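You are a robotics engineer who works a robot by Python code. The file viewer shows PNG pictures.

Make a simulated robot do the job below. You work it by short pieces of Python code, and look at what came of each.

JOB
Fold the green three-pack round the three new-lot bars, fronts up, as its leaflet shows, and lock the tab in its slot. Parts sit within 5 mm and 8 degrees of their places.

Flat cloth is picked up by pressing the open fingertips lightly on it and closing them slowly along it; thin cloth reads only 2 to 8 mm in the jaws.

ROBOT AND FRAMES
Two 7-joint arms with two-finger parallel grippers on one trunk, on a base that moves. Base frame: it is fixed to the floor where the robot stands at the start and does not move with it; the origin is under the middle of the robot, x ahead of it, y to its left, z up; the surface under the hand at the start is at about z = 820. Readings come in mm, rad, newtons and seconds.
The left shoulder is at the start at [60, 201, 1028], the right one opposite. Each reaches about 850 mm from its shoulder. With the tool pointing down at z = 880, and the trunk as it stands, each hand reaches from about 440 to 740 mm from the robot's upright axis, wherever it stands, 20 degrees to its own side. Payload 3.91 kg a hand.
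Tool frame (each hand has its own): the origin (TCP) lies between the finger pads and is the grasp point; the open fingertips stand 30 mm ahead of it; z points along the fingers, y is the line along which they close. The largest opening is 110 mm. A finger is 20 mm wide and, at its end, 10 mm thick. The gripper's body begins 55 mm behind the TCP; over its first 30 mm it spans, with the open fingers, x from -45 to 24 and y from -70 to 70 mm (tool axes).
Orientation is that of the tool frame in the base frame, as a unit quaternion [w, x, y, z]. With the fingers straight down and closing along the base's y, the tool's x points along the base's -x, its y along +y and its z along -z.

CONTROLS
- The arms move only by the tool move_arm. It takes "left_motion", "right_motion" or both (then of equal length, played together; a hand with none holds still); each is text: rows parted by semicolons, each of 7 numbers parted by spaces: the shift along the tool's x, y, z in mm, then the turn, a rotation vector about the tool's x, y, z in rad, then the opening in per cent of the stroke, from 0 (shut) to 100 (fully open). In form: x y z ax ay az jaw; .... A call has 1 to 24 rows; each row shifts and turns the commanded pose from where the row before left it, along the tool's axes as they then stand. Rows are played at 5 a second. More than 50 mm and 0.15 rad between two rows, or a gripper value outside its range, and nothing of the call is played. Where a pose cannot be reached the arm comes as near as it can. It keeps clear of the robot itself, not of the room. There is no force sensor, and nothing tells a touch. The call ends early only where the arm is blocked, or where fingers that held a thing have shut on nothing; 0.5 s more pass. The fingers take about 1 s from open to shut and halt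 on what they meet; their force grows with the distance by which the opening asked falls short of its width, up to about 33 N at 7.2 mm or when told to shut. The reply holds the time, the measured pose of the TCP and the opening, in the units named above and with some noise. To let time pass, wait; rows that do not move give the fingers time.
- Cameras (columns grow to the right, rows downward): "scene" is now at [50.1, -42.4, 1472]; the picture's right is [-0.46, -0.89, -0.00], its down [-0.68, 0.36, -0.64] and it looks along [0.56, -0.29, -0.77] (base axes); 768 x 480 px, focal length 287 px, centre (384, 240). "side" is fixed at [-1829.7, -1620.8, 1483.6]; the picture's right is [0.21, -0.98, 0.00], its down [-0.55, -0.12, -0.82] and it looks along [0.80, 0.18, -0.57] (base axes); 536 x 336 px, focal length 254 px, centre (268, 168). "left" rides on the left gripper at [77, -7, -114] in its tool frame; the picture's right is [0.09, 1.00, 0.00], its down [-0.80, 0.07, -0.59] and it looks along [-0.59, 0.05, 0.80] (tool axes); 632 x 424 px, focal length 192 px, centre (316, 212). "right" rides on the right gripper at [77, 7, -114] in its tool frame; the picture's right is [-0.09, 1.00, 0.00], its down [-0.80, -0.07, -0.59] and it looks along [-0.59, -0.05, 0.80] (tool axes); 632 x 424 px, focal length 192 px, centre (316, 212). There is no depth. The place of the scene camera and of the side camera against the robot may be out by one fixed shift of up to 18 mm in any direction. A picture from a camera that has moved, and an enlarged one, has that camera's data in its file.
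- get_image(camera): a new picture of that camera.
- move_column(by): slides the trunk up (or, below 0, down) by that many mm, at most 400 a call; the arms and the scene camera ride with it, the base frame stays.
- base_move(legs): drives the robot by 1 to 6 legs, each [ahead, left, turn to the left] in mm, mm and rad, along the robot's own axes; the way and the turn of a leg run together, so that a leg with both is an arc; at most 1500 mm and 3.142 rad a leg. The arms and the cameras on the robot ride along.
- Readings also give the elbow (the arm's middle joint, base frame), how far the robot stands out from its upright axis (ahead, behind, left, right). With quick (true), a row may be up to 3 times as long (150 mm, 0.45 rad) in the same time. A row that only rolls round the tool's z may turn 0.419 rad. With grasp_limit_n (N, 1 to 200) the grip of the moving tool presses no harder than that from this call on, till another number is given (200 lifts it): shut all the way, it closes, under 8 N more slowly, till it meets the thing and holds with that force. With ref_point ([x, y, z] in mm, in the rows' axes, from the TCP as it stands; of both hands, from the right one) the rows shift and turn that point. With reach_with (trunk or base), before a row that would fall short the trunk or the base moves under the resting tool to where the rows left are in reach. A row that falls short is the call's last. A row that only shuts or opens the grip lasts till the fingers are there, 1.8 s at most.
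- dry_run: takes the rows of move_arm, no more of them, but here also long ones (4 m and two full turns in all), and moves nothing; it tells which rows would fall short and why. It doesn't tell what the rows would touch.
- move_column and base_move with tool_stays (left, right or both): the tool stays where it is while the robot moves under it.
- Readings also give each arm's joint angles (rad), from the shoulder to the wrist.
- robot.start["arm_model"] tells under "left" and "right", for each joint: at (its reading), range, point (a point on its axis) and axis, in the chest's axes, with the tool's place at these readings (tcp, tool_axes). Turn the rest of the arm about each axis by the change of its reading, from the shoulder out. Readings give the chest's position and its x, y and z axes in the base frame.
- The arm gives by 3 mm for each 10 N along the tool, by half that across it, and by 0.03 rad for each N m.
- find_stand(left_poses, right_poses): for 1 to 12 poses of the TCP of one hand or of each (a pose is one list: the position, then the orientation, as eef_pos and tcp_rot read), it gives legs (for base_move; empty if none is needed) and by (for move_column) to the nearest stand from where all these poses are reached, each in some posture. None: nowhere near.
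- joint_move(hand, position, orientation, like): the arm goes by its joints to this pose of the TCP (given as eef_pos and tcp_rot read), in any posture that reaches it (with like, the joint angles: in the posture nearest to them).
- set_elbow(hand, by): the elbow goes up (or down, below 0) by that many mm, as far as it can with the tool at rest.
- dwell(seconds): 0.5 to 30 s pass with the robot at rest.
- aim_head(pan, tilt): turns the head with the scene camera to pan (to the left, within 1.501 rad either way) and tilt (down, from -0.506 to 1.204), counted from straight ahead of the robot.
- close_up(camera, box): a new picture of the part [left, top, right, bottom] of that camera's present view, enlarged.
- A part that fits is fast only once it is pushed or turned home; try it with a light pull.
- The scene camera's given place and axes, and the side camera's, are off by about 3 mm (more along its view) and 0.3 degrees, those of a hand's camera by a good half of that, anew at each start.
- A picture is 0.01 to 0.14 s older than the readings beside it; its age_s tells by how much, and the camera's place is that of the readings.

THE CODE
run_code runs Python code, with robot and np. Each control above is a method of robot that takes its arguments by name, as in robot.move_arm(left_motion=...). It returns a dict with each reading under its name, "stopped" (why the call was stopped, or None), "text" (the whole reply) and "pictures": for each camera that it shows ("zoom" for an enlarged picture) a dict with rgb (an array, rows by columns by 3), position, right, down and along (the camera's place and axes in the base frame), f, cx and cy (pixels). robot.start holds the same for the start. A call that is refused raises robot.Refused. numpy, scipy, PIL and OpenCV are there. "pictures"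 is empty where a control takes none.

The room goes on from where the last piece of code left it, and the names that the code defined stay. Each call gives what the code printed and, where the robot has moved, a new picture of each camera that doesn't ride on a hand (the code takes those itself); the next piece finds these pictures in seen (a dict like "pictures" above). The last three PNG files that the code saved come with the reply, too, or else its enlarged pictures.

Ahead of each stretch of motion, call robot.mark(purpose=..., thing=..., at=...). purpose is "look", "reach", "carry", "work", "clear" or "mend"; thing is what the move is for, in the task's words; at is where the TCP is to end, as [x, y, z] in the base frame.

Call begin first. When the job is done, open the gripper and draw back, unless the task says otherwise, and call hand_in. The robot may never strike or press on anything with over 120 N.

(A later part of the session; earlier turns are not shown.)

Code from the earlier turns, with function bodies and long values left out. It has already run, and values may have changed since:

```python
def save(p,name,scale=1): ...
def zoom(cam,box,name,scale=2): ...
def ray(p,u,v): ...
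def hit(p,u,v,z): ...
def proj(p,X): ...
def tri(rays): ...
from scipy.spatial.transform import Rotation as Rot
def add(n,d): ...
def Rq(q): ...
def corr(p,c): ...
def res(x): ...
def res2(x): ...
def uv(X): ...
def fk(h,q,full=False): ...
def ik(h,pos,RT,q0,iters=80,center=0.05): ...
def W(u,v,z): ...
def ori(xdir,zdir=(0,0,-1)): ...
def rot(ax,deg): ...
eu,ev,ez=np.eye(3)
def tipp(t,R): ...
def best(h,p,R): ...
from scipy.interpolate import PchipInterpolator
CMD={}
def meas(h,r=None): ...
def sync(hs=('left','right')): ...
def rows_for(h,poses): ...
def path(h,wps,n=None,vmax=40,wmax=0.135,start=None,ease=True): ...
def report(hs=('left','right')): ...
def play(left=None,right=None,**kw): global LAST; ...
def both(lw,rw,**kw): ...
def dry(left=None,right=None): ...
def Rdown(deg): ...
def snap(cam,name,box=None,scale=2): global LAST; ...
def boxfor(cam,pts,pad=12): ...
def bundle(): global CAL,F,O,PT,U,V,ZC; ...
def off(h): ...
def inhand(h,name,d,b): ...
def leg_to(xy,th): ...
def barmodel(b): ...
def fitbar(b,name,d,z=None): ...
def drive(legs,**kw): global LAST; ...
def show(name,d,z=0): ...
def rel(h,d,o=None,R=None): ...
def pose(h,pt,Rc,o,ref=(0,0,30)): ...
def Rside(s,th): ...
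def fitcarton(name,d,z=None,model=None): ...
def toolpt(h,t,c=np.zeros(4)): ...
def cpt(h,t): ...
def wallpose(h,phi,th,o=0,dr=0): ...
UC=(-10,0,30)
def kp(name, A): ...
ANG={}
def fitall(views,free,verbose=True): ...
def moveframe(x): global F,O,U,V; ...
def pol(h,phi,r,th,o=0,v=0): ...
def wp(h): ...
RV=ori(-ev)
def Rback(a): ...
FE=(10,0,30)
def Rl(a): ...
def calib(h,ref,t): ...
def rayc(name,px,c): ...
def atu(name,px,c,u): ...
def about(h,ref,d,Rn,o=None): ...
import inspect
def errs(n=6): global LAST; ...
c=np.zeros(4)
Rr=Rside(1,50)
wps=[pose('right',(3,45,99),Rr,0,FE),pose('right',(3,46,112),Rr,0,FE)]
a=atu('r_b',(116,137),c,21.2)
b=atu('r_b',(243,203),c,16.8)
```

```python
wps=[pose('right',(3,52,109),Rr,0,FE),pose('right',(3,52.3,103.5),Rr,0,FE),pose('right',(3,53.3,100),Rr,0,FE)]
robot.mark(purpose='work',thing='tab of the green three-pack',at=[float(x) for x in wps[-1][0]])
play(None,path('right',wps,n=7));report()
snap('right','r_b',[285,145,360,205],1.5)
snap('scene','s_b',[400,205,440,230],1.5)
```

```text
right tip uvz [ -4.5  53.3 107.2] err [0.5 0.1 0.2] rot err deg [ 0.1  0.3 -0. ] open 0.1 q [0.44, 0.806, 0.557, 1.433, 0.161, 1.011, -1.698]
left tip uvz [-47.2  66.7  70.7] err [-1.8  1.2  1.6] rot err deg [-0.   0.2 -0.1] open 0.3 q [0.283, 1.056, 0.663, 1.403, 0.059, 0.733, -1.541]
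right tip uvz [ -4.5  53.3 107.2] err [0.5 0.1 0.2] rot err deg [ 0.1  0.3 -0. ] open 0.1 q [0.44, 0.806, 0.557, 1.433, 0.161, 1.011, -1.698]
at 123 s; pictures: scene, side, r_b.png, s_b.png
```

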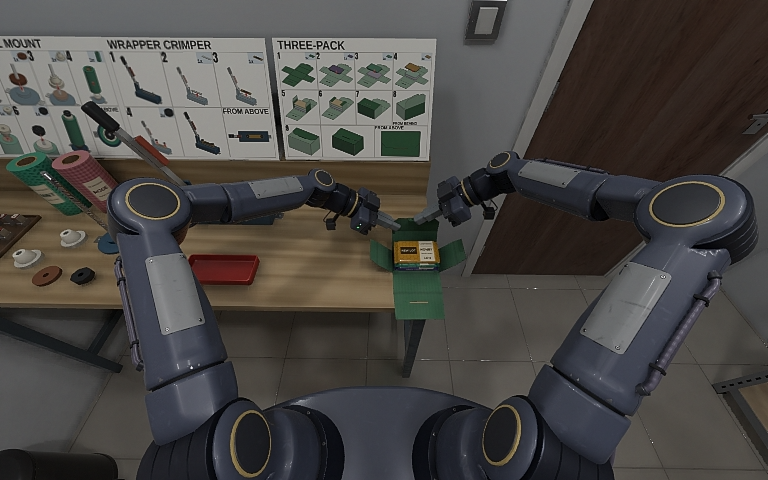

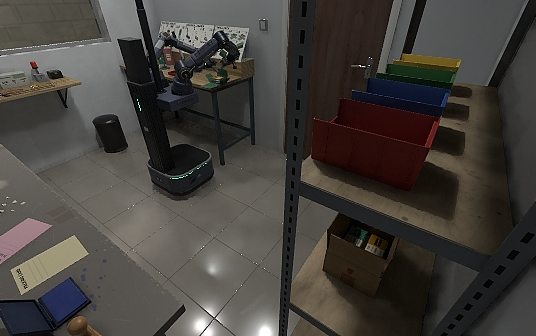

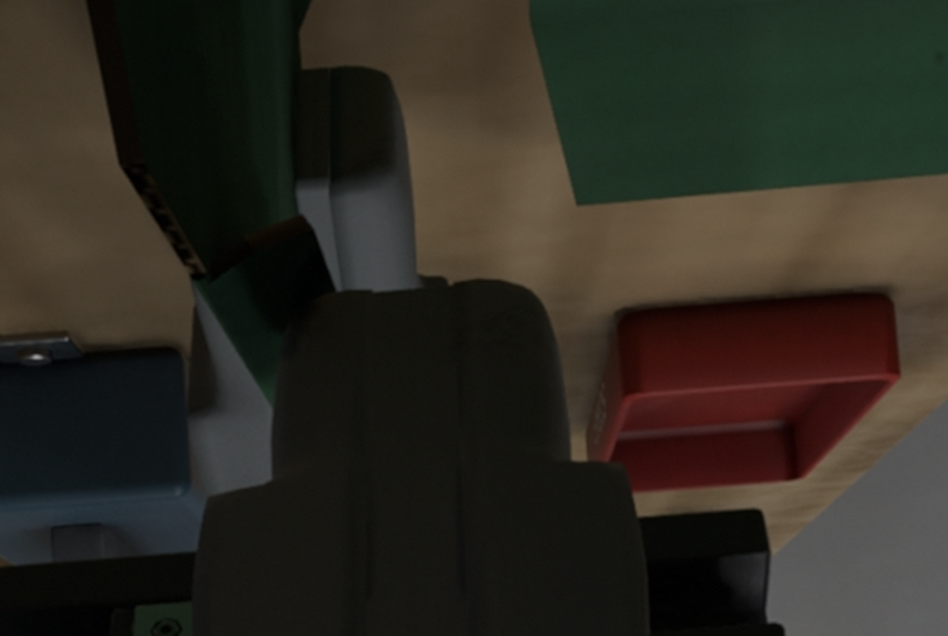

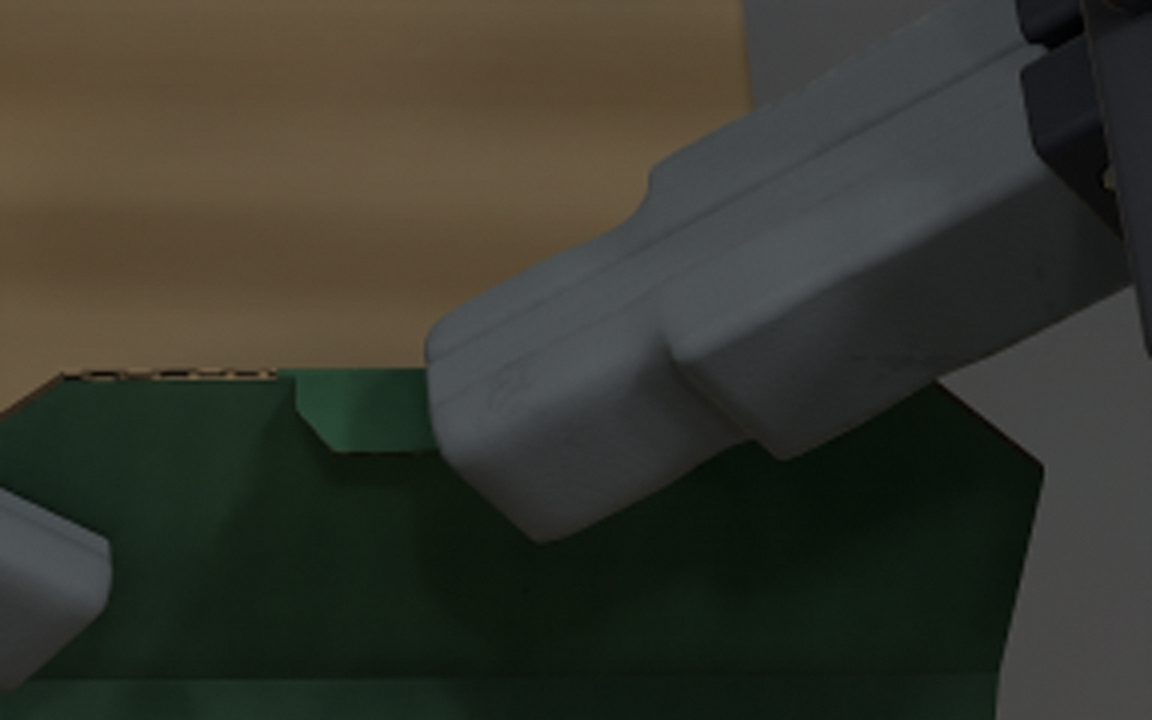

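```python
def tabang(p0,p1,n='r_b'):
    a=atu(n,p0,c,21.2);b=atu(n,p1,c,16.8);print(a,b,np.degrees(np.arctan2(a[1]-b[1],b[2]-a[2])).round(1),np.linalg.norm((a-b)[1:]).round(1))
tabang((203,278),(304,222))
wps=[pose('right',(3,55.5,97.2),Rr,0,FE)]
robot.mark(purpose='work',thing='tab of the green three-pack',at=[float(x) for x in wps[-1][0]])
play(None,path('right',wps,n=3));report()
snap('right','r_b',[285,145,360,205],1.5)
snap('scene','s_b',[400,205,440,230],1.5)
```

```text
[ 21.2  67.4 105.8] [ 16.8  60.8 101.2] 124.6 8.1
right tip uvz [ -4.6  57.  104.1] err [ 0.4  1.7 -0.1] rot err deg [0.1 0.3 0. ] open 0.1 q [0.438, 0.82, 0.553, 1.421, 0.159, 1.011, -1.702]
left tip uvz [-47.4  66.5  70.8] err [-2.1  1.   1.7] rot err deg [-0.   0.1  0.1] open 0.3 q [0.283, 1.056, 0.663, 1.405, 0.059, 0.731, -1.541]
right tip uvz [ -4.6  57.  104.1] err [ 0.4  1.7 -0.1] rot err deg [0.1 0.3 0. ] open 0.1 q [0.438, 0.82, 0.553, 1.421, 0.159, 1.011, -1.702]
at 124 s; pictures: scene, side, r_b.png, s_b.png
```

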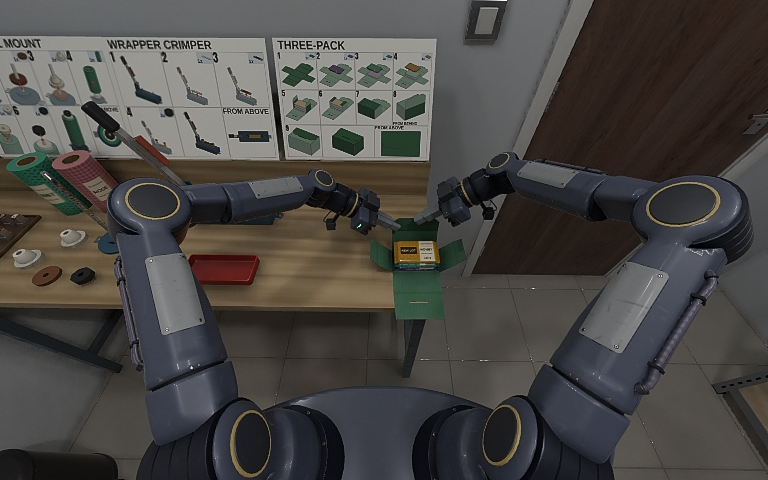

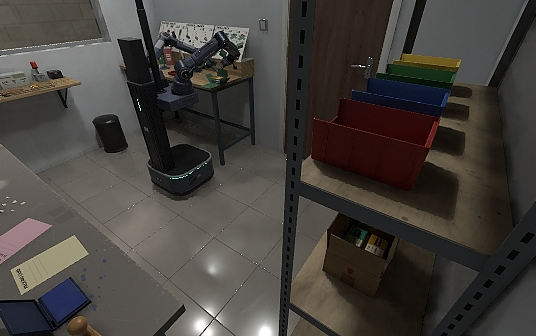

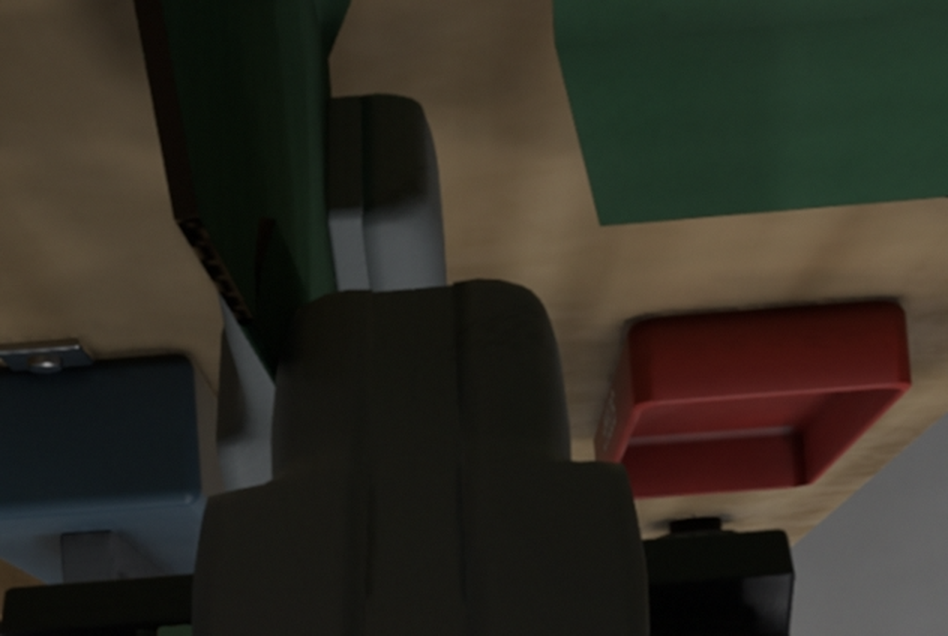

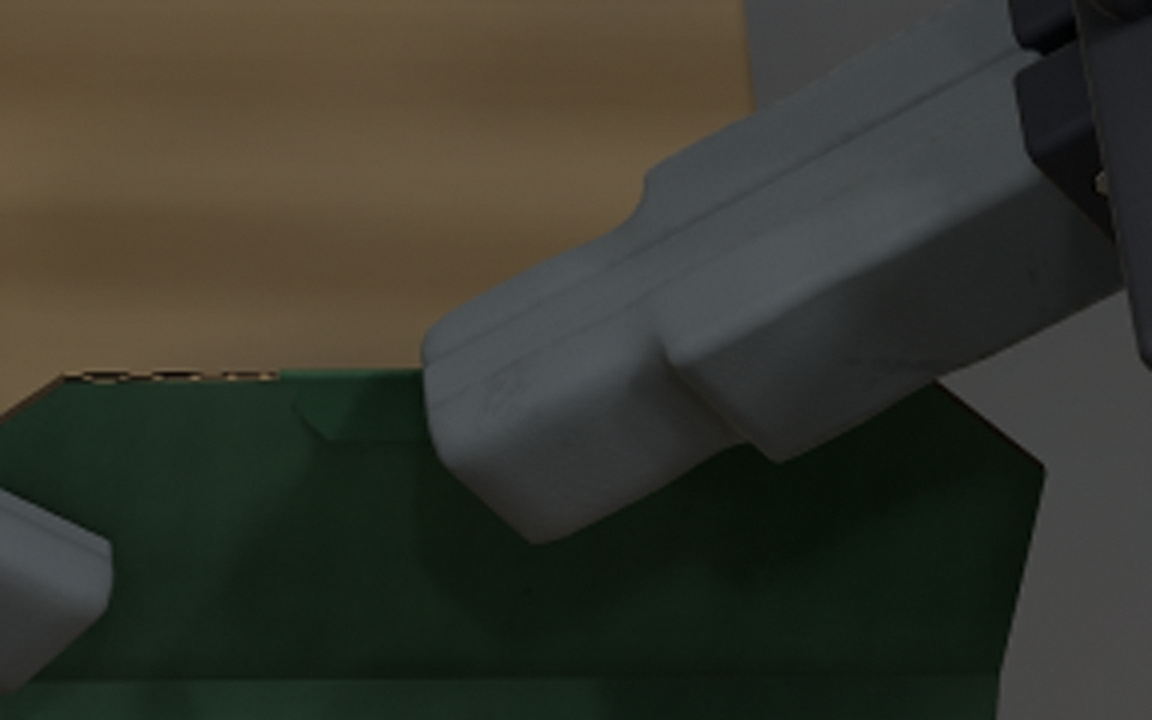

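```python
tabang((247,323),(270,220))
wps=[pose('right',(3,48,100),Rr,0,FE),pose('right',(3,43,106),Rr,0,FE)]
robot.mark(purpose='clear',thing='tab of the green three-pack',at=[float(x) for x in wps[-1][0]])
play(None,path('right',wps,n=4));report()
snap('right','r_b',[280,145,355,205],1.5)
snap('scene','s_b',[400,205,440,230],1.5)
```

```text
[ 21.2  67.2 104.4] [16.8 65.7 96.3] 169.5 8.3
right tip uvz [ -5.   43.2 113.1] err [0.1 0.3 0. ] rot err deg [ 0.3  0.4 -0.2] open 0.1 q [0.452, 0.777, 0.565, 1.473, 0.169, 0.997, -1.698]
left tip uvz [-45.6  66.2  71.2] err [-0.2  0.8  2.1] rot err deg [-0.1  0.1 -0.2] open 0.3 q [0.283, 1.056, 0.663, 1.405, 0.059, 0.735, -1.541]
right tip uvz [ -5.   43.2 113.1] err [0.1 0.3 0. ] rot err deg [ 0.3  0.4 -0.2] open 0.1 q [0.452, 0.777, 0.565, 1.473, 0.169, 0.997, -1.698]
at 125 s; pictures: scene, side, r_b.png, s_b.png
```

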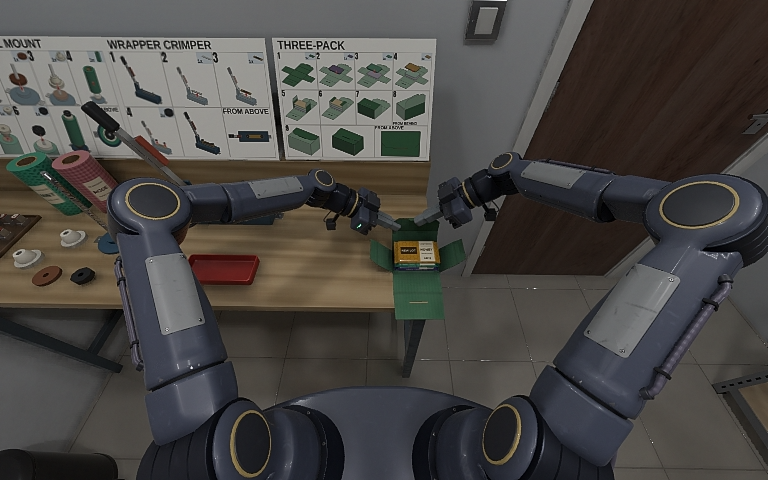

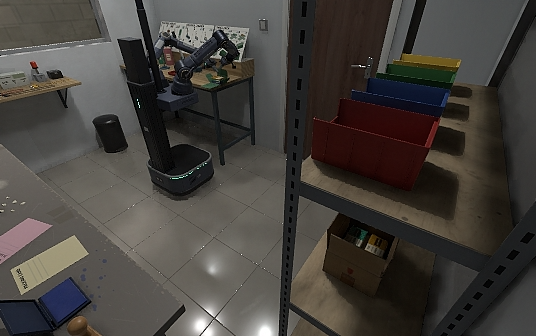

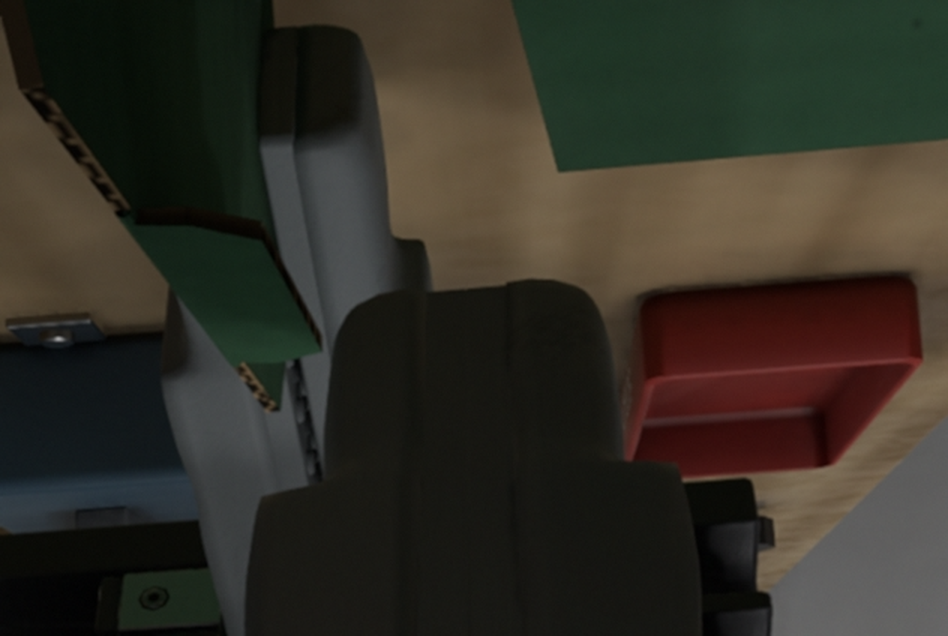

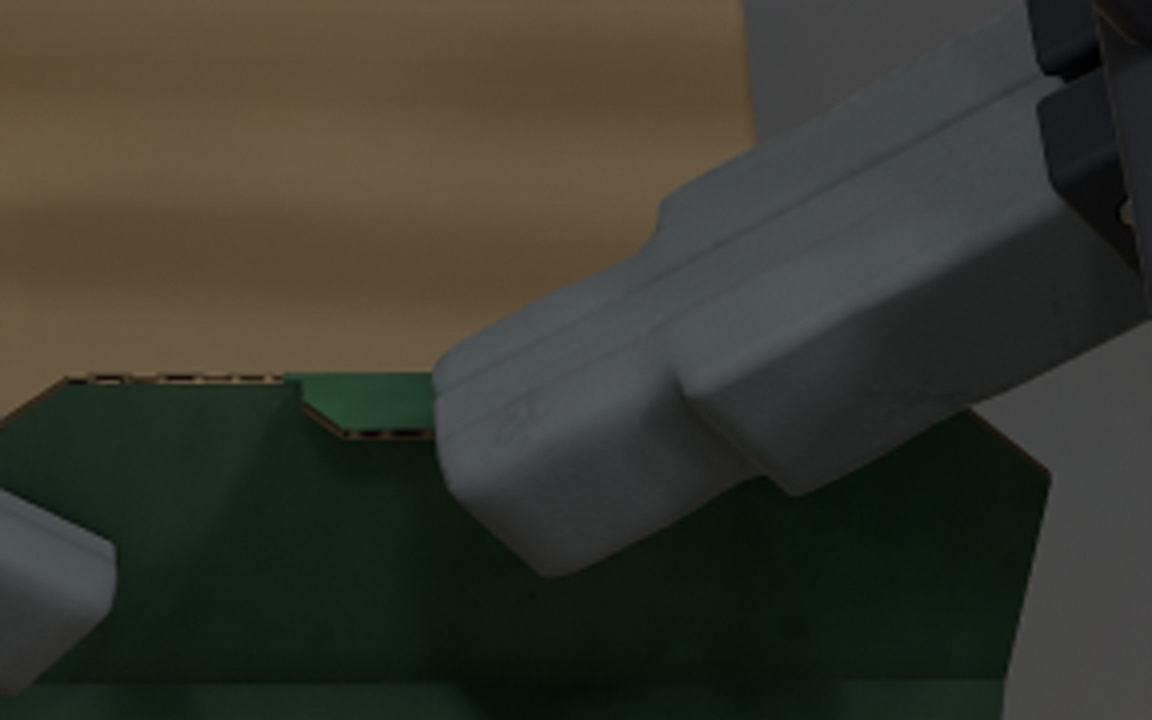

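```python
tabang((127,216),(264,229))
snap('scene','s_c',[350,205,474,325],2)
```

```text
[ 21.2  66.  104.8] [ 16.8  57.5 105.1] 87.9 8.5
at 125 s; pictures: s_c.png
```

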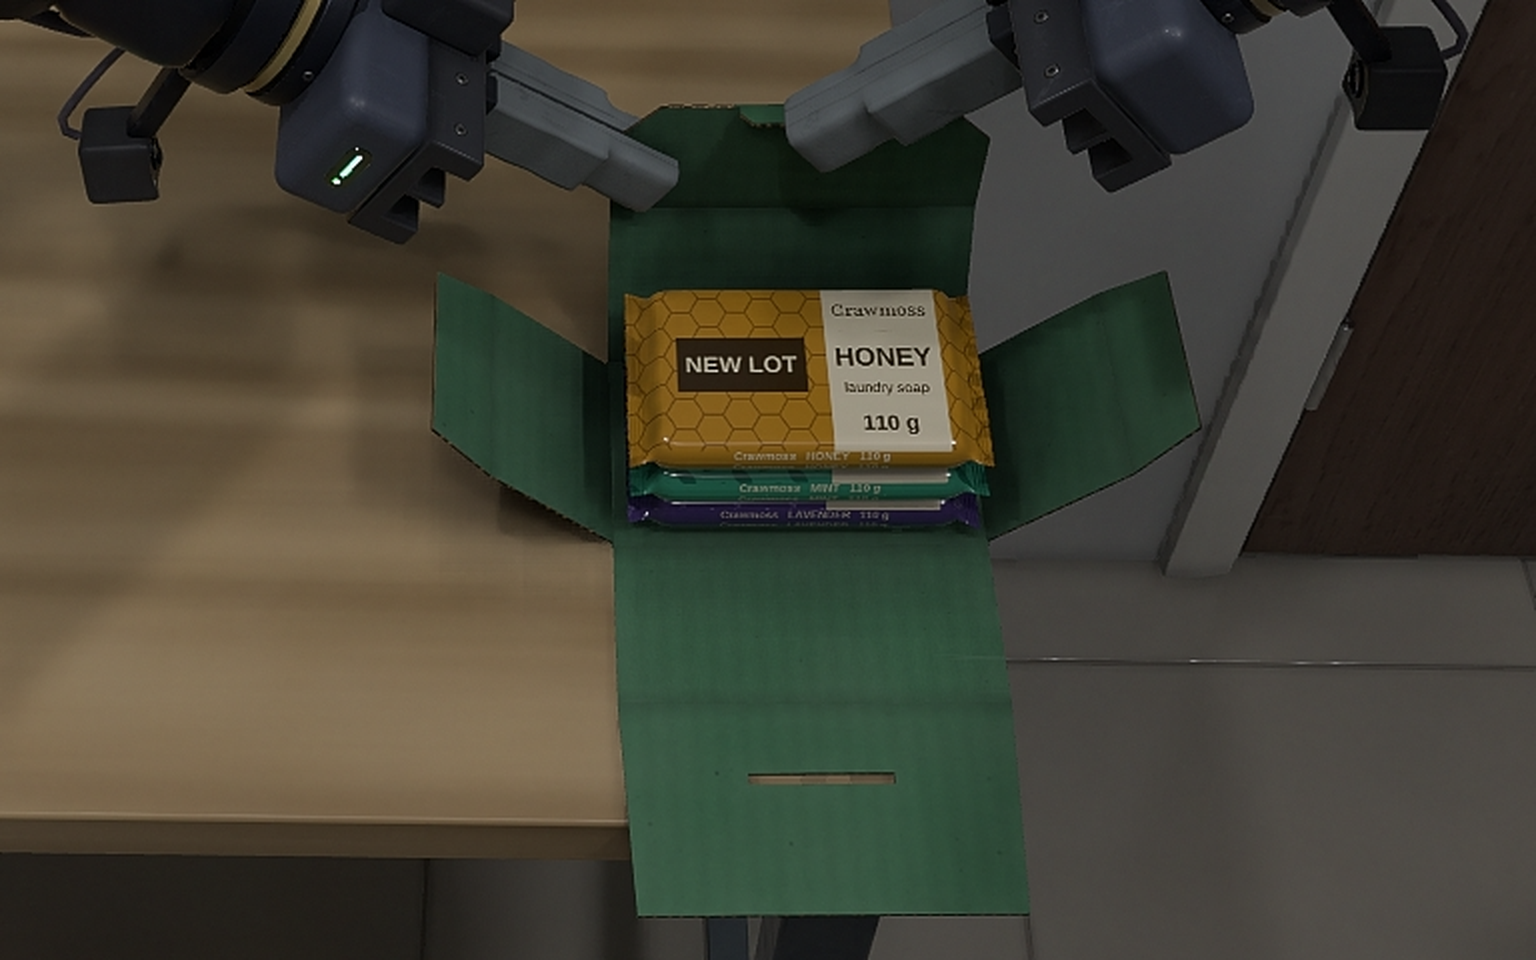

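```python
lw=[rel('left',(-84,0,-0.5))]
rw=[pose('right',(20,20,108),Rr,0,FE),pose('right',(62,-12,85),Rr,0,FE)]
L=path('left',lw,n=9);R_=path('right',rw,n=9)
dry(L,R_)
robot.mark(purpose='carry',thing='green three-pack',at=[float(x) for x in lw[-1][0]])
play(L,R_)
snap('scene','s_c',[322,205,446,325],2)
```

```text
every row is in reach
left tip uvz [-130.5   66.4   70.3] err [-1.2  0.9  1.7] rot err deg [ 0.   0.1 -0. ] open 0.3 q [0.461, 0.995, 0.691, 1.421, 0.058, 0.864, -1.639]
right tip uvz [ 54.7 -11.1  90.9] err [ 0.7  0.9 -1.2] rot err deg [ 0.3  0.4 -0.2] open 0.1 q [0.644, 0.672, 0.559, 1.658, 0.218, 1.0, -1.881]
at 127 s; pictures: scene, side, s_c.png
```

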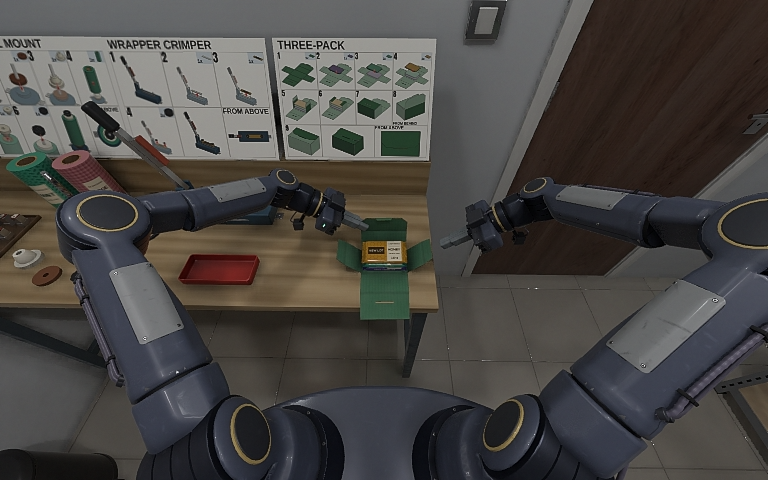

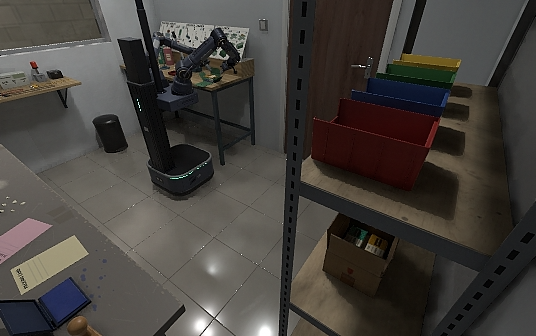

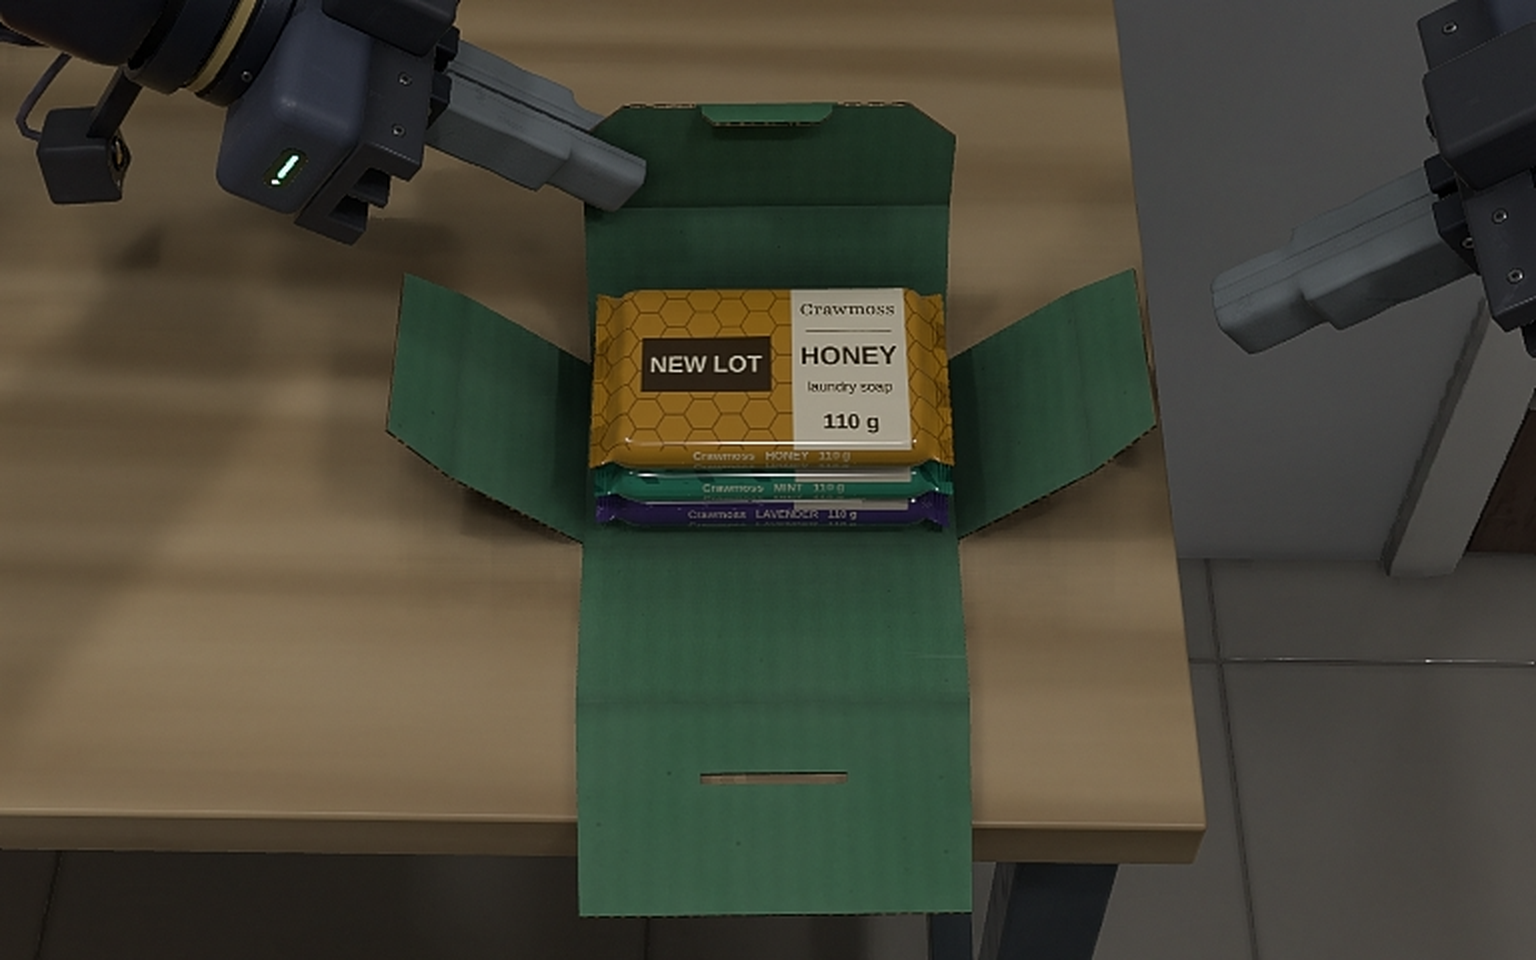

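```python
moveframe((-84,0,0))
ANG.update(K1=62,K2=27,K3=88)
x,sh=fitall({'s_c':{'C':(958,539),'D':(583,541),'Fl':(579,915),'Fr':(972,911),'Fcl':(576,705),'Fcr':(970,701),'slotL':(701,779),'slotR':(847,777),'Kcl':(585,208),'Kcr':(950,205),'Lf':(387,430),'Lb':(406,274),'Rf':(1155,424),'Rb':(1133,269),'Kr1':(955,135),'Kr2':(908,103),'Kl2':(624,105)}},['L1','R1','K1','K2'])
moveframe(x)
def RVt(t): return rot(ev,-t)@RV
def lt(u,z,t,o=78,v=30): return pose('left',(u,v,z),RVt(t),o,(0,o/2,30))
print([j['range'] for j in robot.start['arm_model']['left']['joints']] if 'joints' in robot.start['arm_model']['left'] else robot.start['arm_model']['left'])
lw=[pose('left',(-80,72,92),Rside(-1,55),40),pose('left',(-100,50,112),rot(ez,40)@Rside(-1,30),78),lt(-135,75,20),lt(-126,50,20)]
L=path('left',lw);print(len(L));dry(L)
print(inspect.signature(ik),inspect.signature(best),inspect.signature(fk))
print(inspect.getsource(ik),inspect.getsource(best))
```

```text
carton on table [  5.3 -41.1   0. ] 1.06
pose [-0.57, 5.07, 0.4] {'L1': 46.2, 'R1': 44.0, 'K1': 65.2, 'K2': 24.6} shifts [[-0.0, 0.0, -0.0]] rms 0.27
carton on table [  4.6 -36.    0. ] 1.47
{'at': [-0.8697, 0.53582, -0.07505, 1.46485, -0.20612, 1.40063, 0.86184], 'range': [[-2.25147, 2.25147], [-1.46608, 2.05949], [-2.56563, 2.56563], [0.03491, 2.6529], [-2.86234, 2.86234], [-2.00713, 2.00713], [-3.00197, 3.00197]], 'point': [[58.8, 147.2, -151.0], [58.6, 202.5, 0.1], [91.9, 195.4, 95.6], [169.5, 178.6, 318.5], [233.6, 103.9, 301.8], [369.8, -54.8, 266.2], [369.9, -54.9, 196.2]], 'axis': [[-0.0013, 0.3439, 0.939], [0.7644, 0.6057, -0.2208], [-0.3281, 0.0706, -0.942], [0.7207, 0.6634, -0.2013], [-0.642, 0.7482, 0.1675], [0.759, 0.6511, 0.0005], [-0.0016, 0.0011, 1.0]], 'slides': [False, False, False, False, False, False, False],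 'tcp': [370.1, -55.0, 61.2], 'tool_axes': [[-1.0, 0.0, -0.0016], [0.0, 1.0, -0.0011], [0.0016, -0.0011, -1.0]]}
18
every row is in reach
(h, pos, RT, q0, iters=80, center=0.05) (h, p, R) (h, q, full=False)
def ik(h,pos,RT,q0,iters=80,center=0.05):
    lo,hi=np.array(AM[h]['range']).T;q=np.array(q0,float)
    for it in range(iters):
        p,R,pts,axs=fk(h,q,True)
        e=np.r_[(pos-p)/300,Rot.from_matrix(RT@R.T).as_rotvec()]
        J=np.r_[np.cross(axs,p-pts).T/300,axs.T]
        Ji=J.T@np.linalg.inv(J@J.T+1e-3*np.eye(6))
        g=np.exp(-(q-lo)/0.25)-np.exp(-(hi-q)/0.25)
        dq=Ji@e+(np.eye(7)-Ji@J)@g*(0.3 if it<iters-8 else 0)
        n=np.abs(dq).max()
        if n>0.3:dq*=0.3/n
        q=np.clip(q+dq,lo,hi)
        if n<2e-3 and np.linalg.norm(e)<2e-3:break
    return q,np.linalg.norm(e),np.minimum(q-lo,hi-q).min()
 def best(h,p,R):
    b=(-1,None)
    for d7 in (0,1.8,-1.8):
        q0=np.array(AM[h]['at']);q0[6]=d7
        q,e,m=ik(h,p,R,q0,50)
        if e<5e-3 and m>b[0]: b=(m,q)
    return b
at 127 s; pictures: scene, side
```

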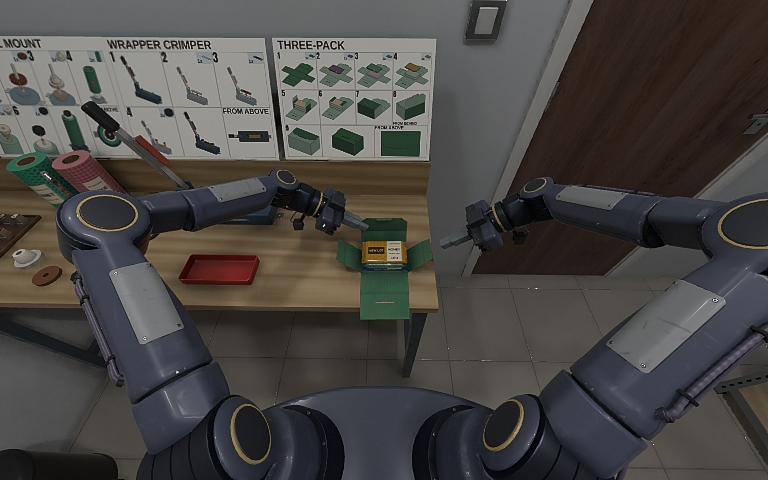

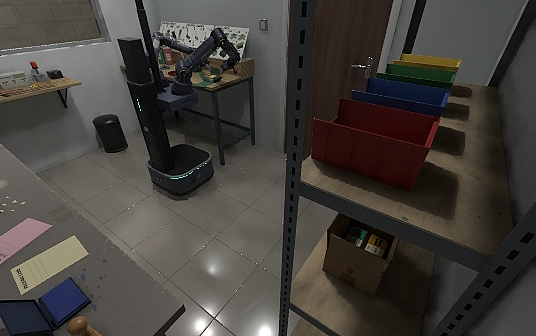

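```python
Rm=rot(ev,-36)@ori(rot(ez,42)@(-eu))
st=rel('left',(0,0,0),22)
robot.mark(purpose='clear',thing='rear lid of the green three-pack',at=[float(x) for x in pose('left',(-82,66,90),Rside(-1,52),30)[0]])
play([st])
lw=[pose('left',(-82,66,90),Rside(-1,52),30),pose('left',(-100,48,102),Rm,65),lt(-133,72,21),lt(-126,50,20)]
rw=[pose('right',(132,-15,60),Rr,0,UC),pol('right',37,68,50,v=-15)]
L,R_=both(lw,rw);dry(L,R_)
robot.mark(purpose='reach',thing='side walls of the green three-pack',at=[float(x) for x in lw[-1][0]])
play(L,R_)
snap('scene','s_c',[322,195,446,315],2)
snap('right','r_c',[230,100,400,240],1.5)
snap('left','l_c',[200,60,460,240],1.5)
```

```text
left tip uvz [-45.6  61.8  70.6] err [-1.2  1.   2. ] rot err deg [-0.   0.1  0.1] open 22.1 q [0.461, 0.995, 0.691, 1.419, 0.058, 0.866, -1.637]
every row is in reach
left tip uvz [-89.3  30.5  63.7] err [-0.6 -0.   1.1] rot err deg [-0.   0.1 -0.1] open 77.1 q [-0.136, 0.714, 0.012, 1.531, -0.01, 0.89, 0.164]
right tip uvz [121.  -15.8  32.1] err [-0.3 -0.9 -0.6] rot err deg [ 0.3  0.4 -0.6] open 0.1 q [0.628, 0.808, 0.529, 1.672, 0.183, 0.869, -1.929]
at 132 s; pictures: scene, side, s_c.png, r_c.png, l_c.png
```

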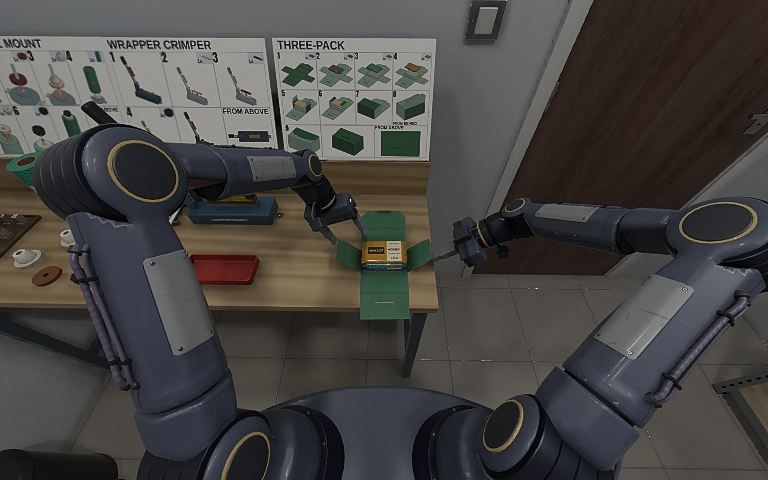

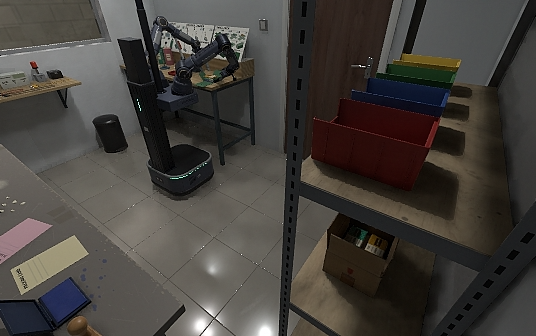

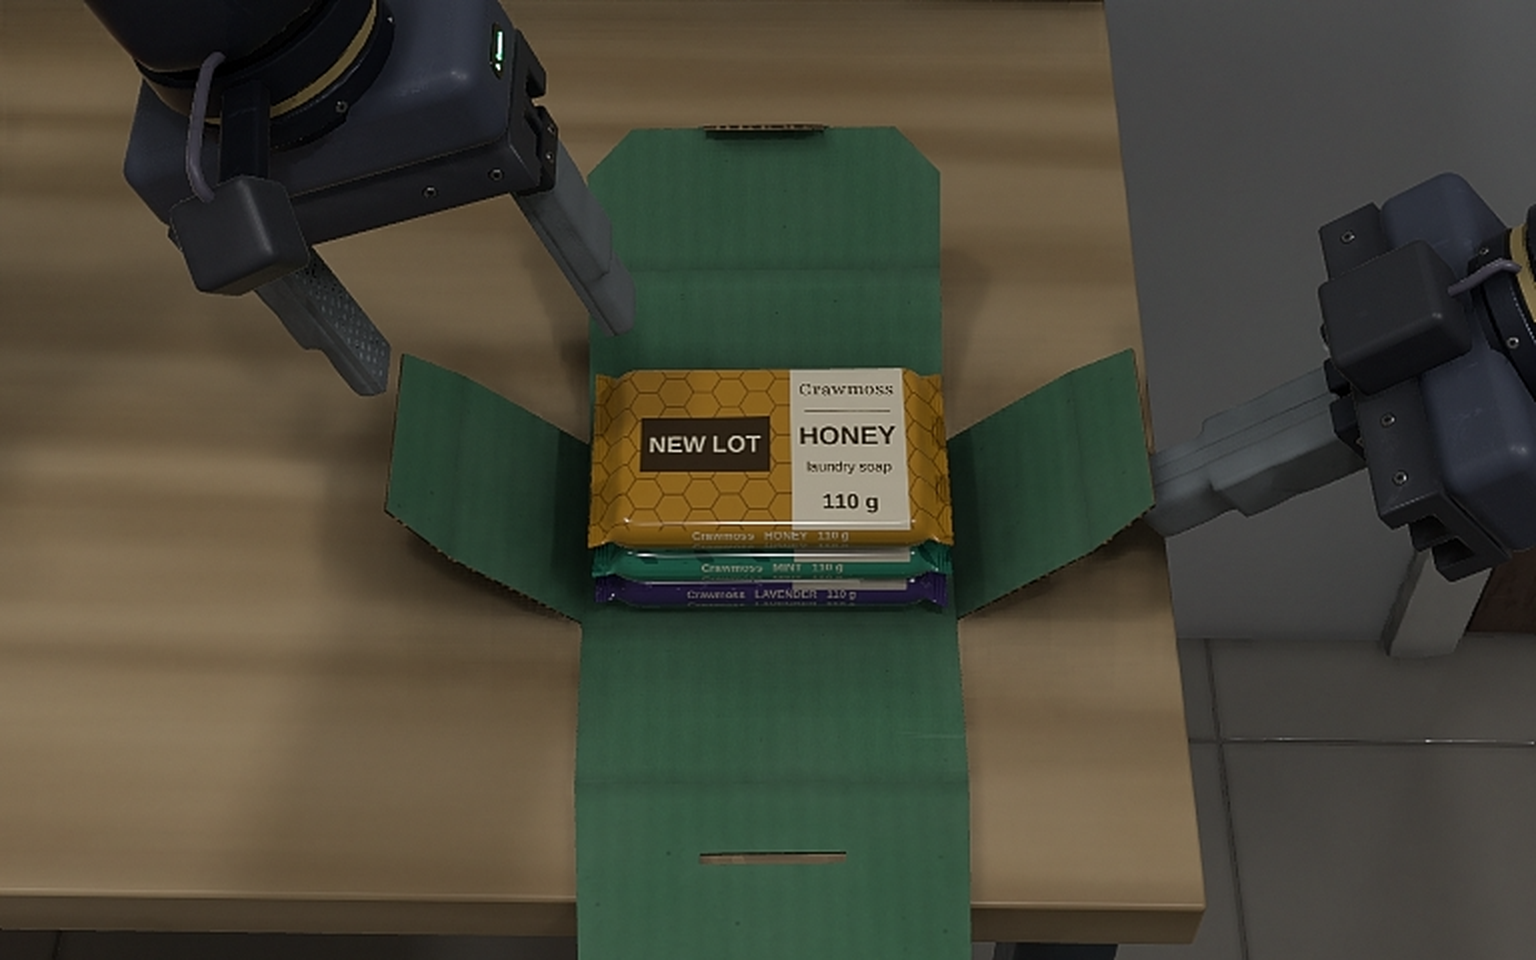

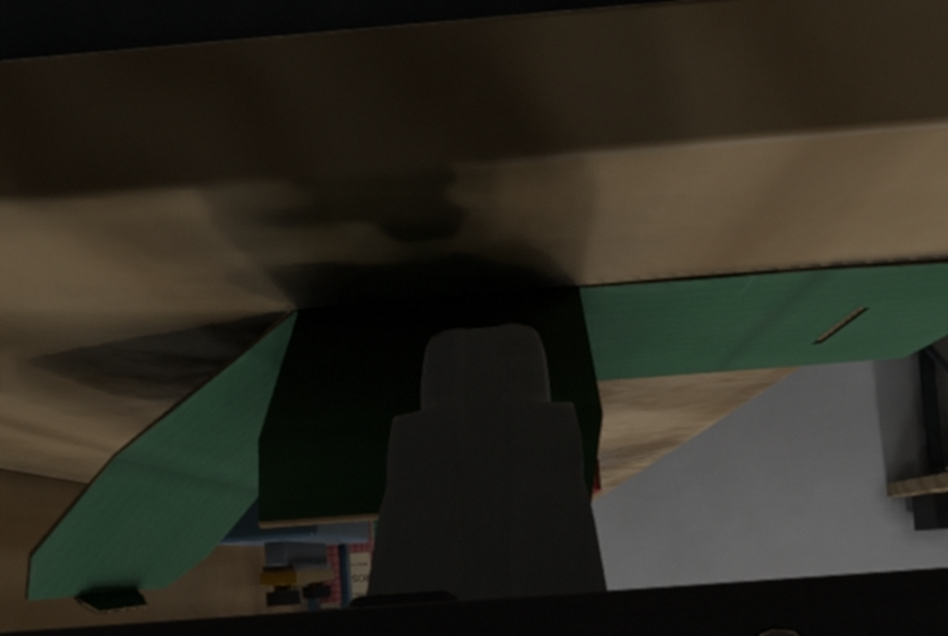

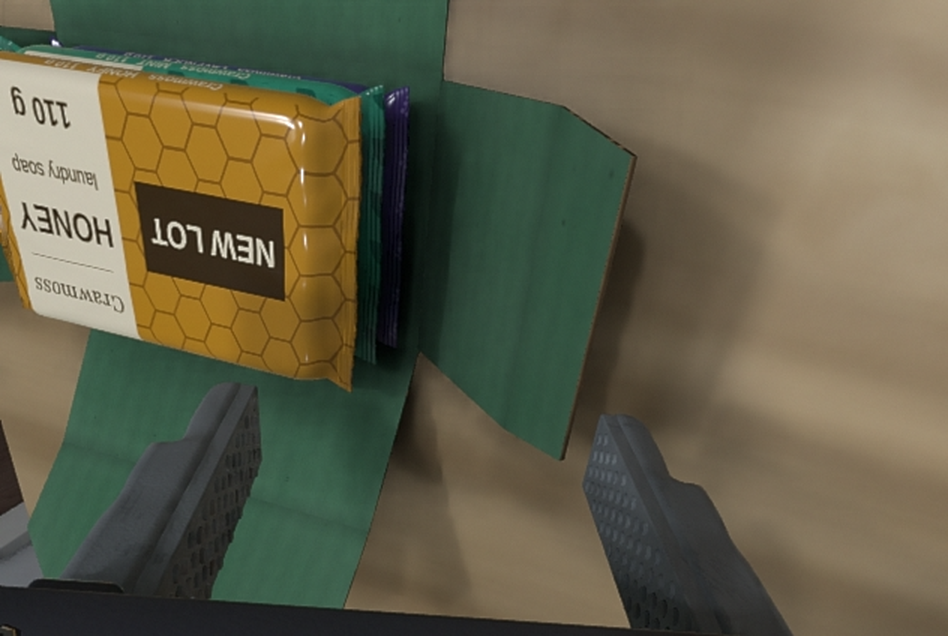

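```python
ANG.update(K1=30,K2=10,K3=88)
x,sh=fitall({'s_c':{'C':(957,619),'D':(582,621),'Fcl':(575,785),'Fcr':(969,781),'slotL':(700,859),'slotR':(846,857),'Kcr':(941,269),'Lf':(386,510),'Lb':(403,354),'Rf':(1154,504),'Rb':(1132,349),'Kr1':(940,173),'Kl1':(588,176),'Kr2':(894,126),'Kl2':(633,129)}},['L1','R1','K1','K2'])
moveframe(x)
def fl(s,w,f,r,off=0):
    w=np.radians(w);p=w+np.radians(f)
    return s*(62.2+56*np.cos(w)+r*np.cos(p)+off*np.sin(p)), -0.3+56*np.sin(w)+r*np.sin(p)-off*np.cos(p)
def rf(w,f,r,ref):
    u,z=fl(1,w,f,r);return pose('right',(u,-15,z),Rr,0,ref)
def lf(w,f,r,t,off=1,o=78):
    u,z=fl(-1,w,f,r,off);return lt(u,z,t,o,28)
S=[(46,0),(58,3),(72,8),(85,18),(91,34),(92,46),(93,60),(93,74),(93,86)]
rw=[rf(w,f,r,ref) for (w,f),r,ref in zip(S,[13,15,18,21,23,8,12,14,14],[UC]*5+[FE]*4)]
lw=[lf(w,f,r,t,off) for (w,f),r,t,off in zip(S,[18,17,17,17,18,18,19,19,19],[20,20,20,20,20,20,19,15,10],[4,2,1,1,1,1,1,1.2,1.8])]
for a,b in zip(lw,rw): print(uv(a[0]+a[1]@[0,39,30]),uv(a[0]+a[1]@[0,-39,30]),uv(b[0]+b[1]@np.array(FE,float)))
def sub(h,wps,k):
    pts=[CMD[h]]+list(wps);s=np.r_[0,np.cumsum(k)];fp=PchipInterpolator(s,np.array([a[0] for a in pts]));out=[]
    for ss in np.arange(1,int(round(s[-1]))+1):
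        i=min(np.searchsorted(s,ss,side='right')-1,len(k)-1);f=(ss-s[i])/k[i]
        R=pts[i][1]@Rot.from_rotvec(f*Rot.from_matrix(pts[i][1].T@pts[i+1][1]).as_rotvec()).as_matrix()
        out.append((fp(ss),R,pts[i][2]+f*(pts[i+1][2]-pts[i][2])))
    return out
k=[2,2,2,2,2,1,1,1,2]
L=sub('left',lw,k);R_=sub('right',rw,k);dry(L,R_)
robot.mark(purpose='work',thing='side walls and side flaps of the green three-pack',at=[float(x) for x in lw[-1][0]])
play(L,R_)
snap('scene','s_c',[345,215,425,285],1.5)
snap('right','r_c',[230,100,400,240],1.5)
snap('left','l_c',[200,60,460,240],1.5)
```

```text
pose [-0.19, 0.05, 0.04] {'L1': 46.0, 'R1': 43.9, 'K1': 33.7, 'K2': 14.7} shifts [[-0.0, 0.0, -0.0]] rms 0.21
carton on table [  4.4 -36.    0. ] 1.5
[-115.8   28.5   49.4] [-42.5  28.5  76. ] [121.5 -15.2  33.2]
[-101.2   28.5   60.3] [-27.9  28.5  87. ] [110.5 -15.2  44.2]
[-82.7  28.5  68.7] [-9.4 28.5 95.4] [ 94.  -15.2  54.6]
[-63.5  28.5  71.5] [ 9.8 28.5 98.2] [ 73.7 -15.2  59.8]
[-51.   28.5  70.2] [22.3 28.5 96.9] [ 59.4 -15.2  58.4]
[-46.8  28.5  67.7] [26.5 28.5 94.3] [ 52.8 -15.2  60.2]
[-42.1  28.5  64.3] [31.7 28.5 89.7] [ 47.1 -15.2  60.3]
[-40.3  28.5  60.3] [35.  28.5 80.5] [ 44.1 -15.2  58. ]
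[-39.6  28.5  57. ] [37.2 28.5 70.5] [ 43.8 -15.2  55.1]
every row is in reach
left tip uvz [-2.6 29.  66.3] err [-1.3  0.6  2.6] rot err deg [-0.1  0.2 -0.2] open 77.1 q [-0.442, 0.855, -0.084, 1.386, -0.124, 0.97, 0.471]
right tip uvz [ 37.2 -14.1  62.9] err [ 0.   1.1 -0. ] rot err deg [ 0.1  0.5 -0. ] open 0.1 q [0.452, 0.792, 0.56, 1.728, 0.209, 0.742, -1.775]
at 135 s; pictures: scene, side, s_c.png, r_c.png, l_c.png
```

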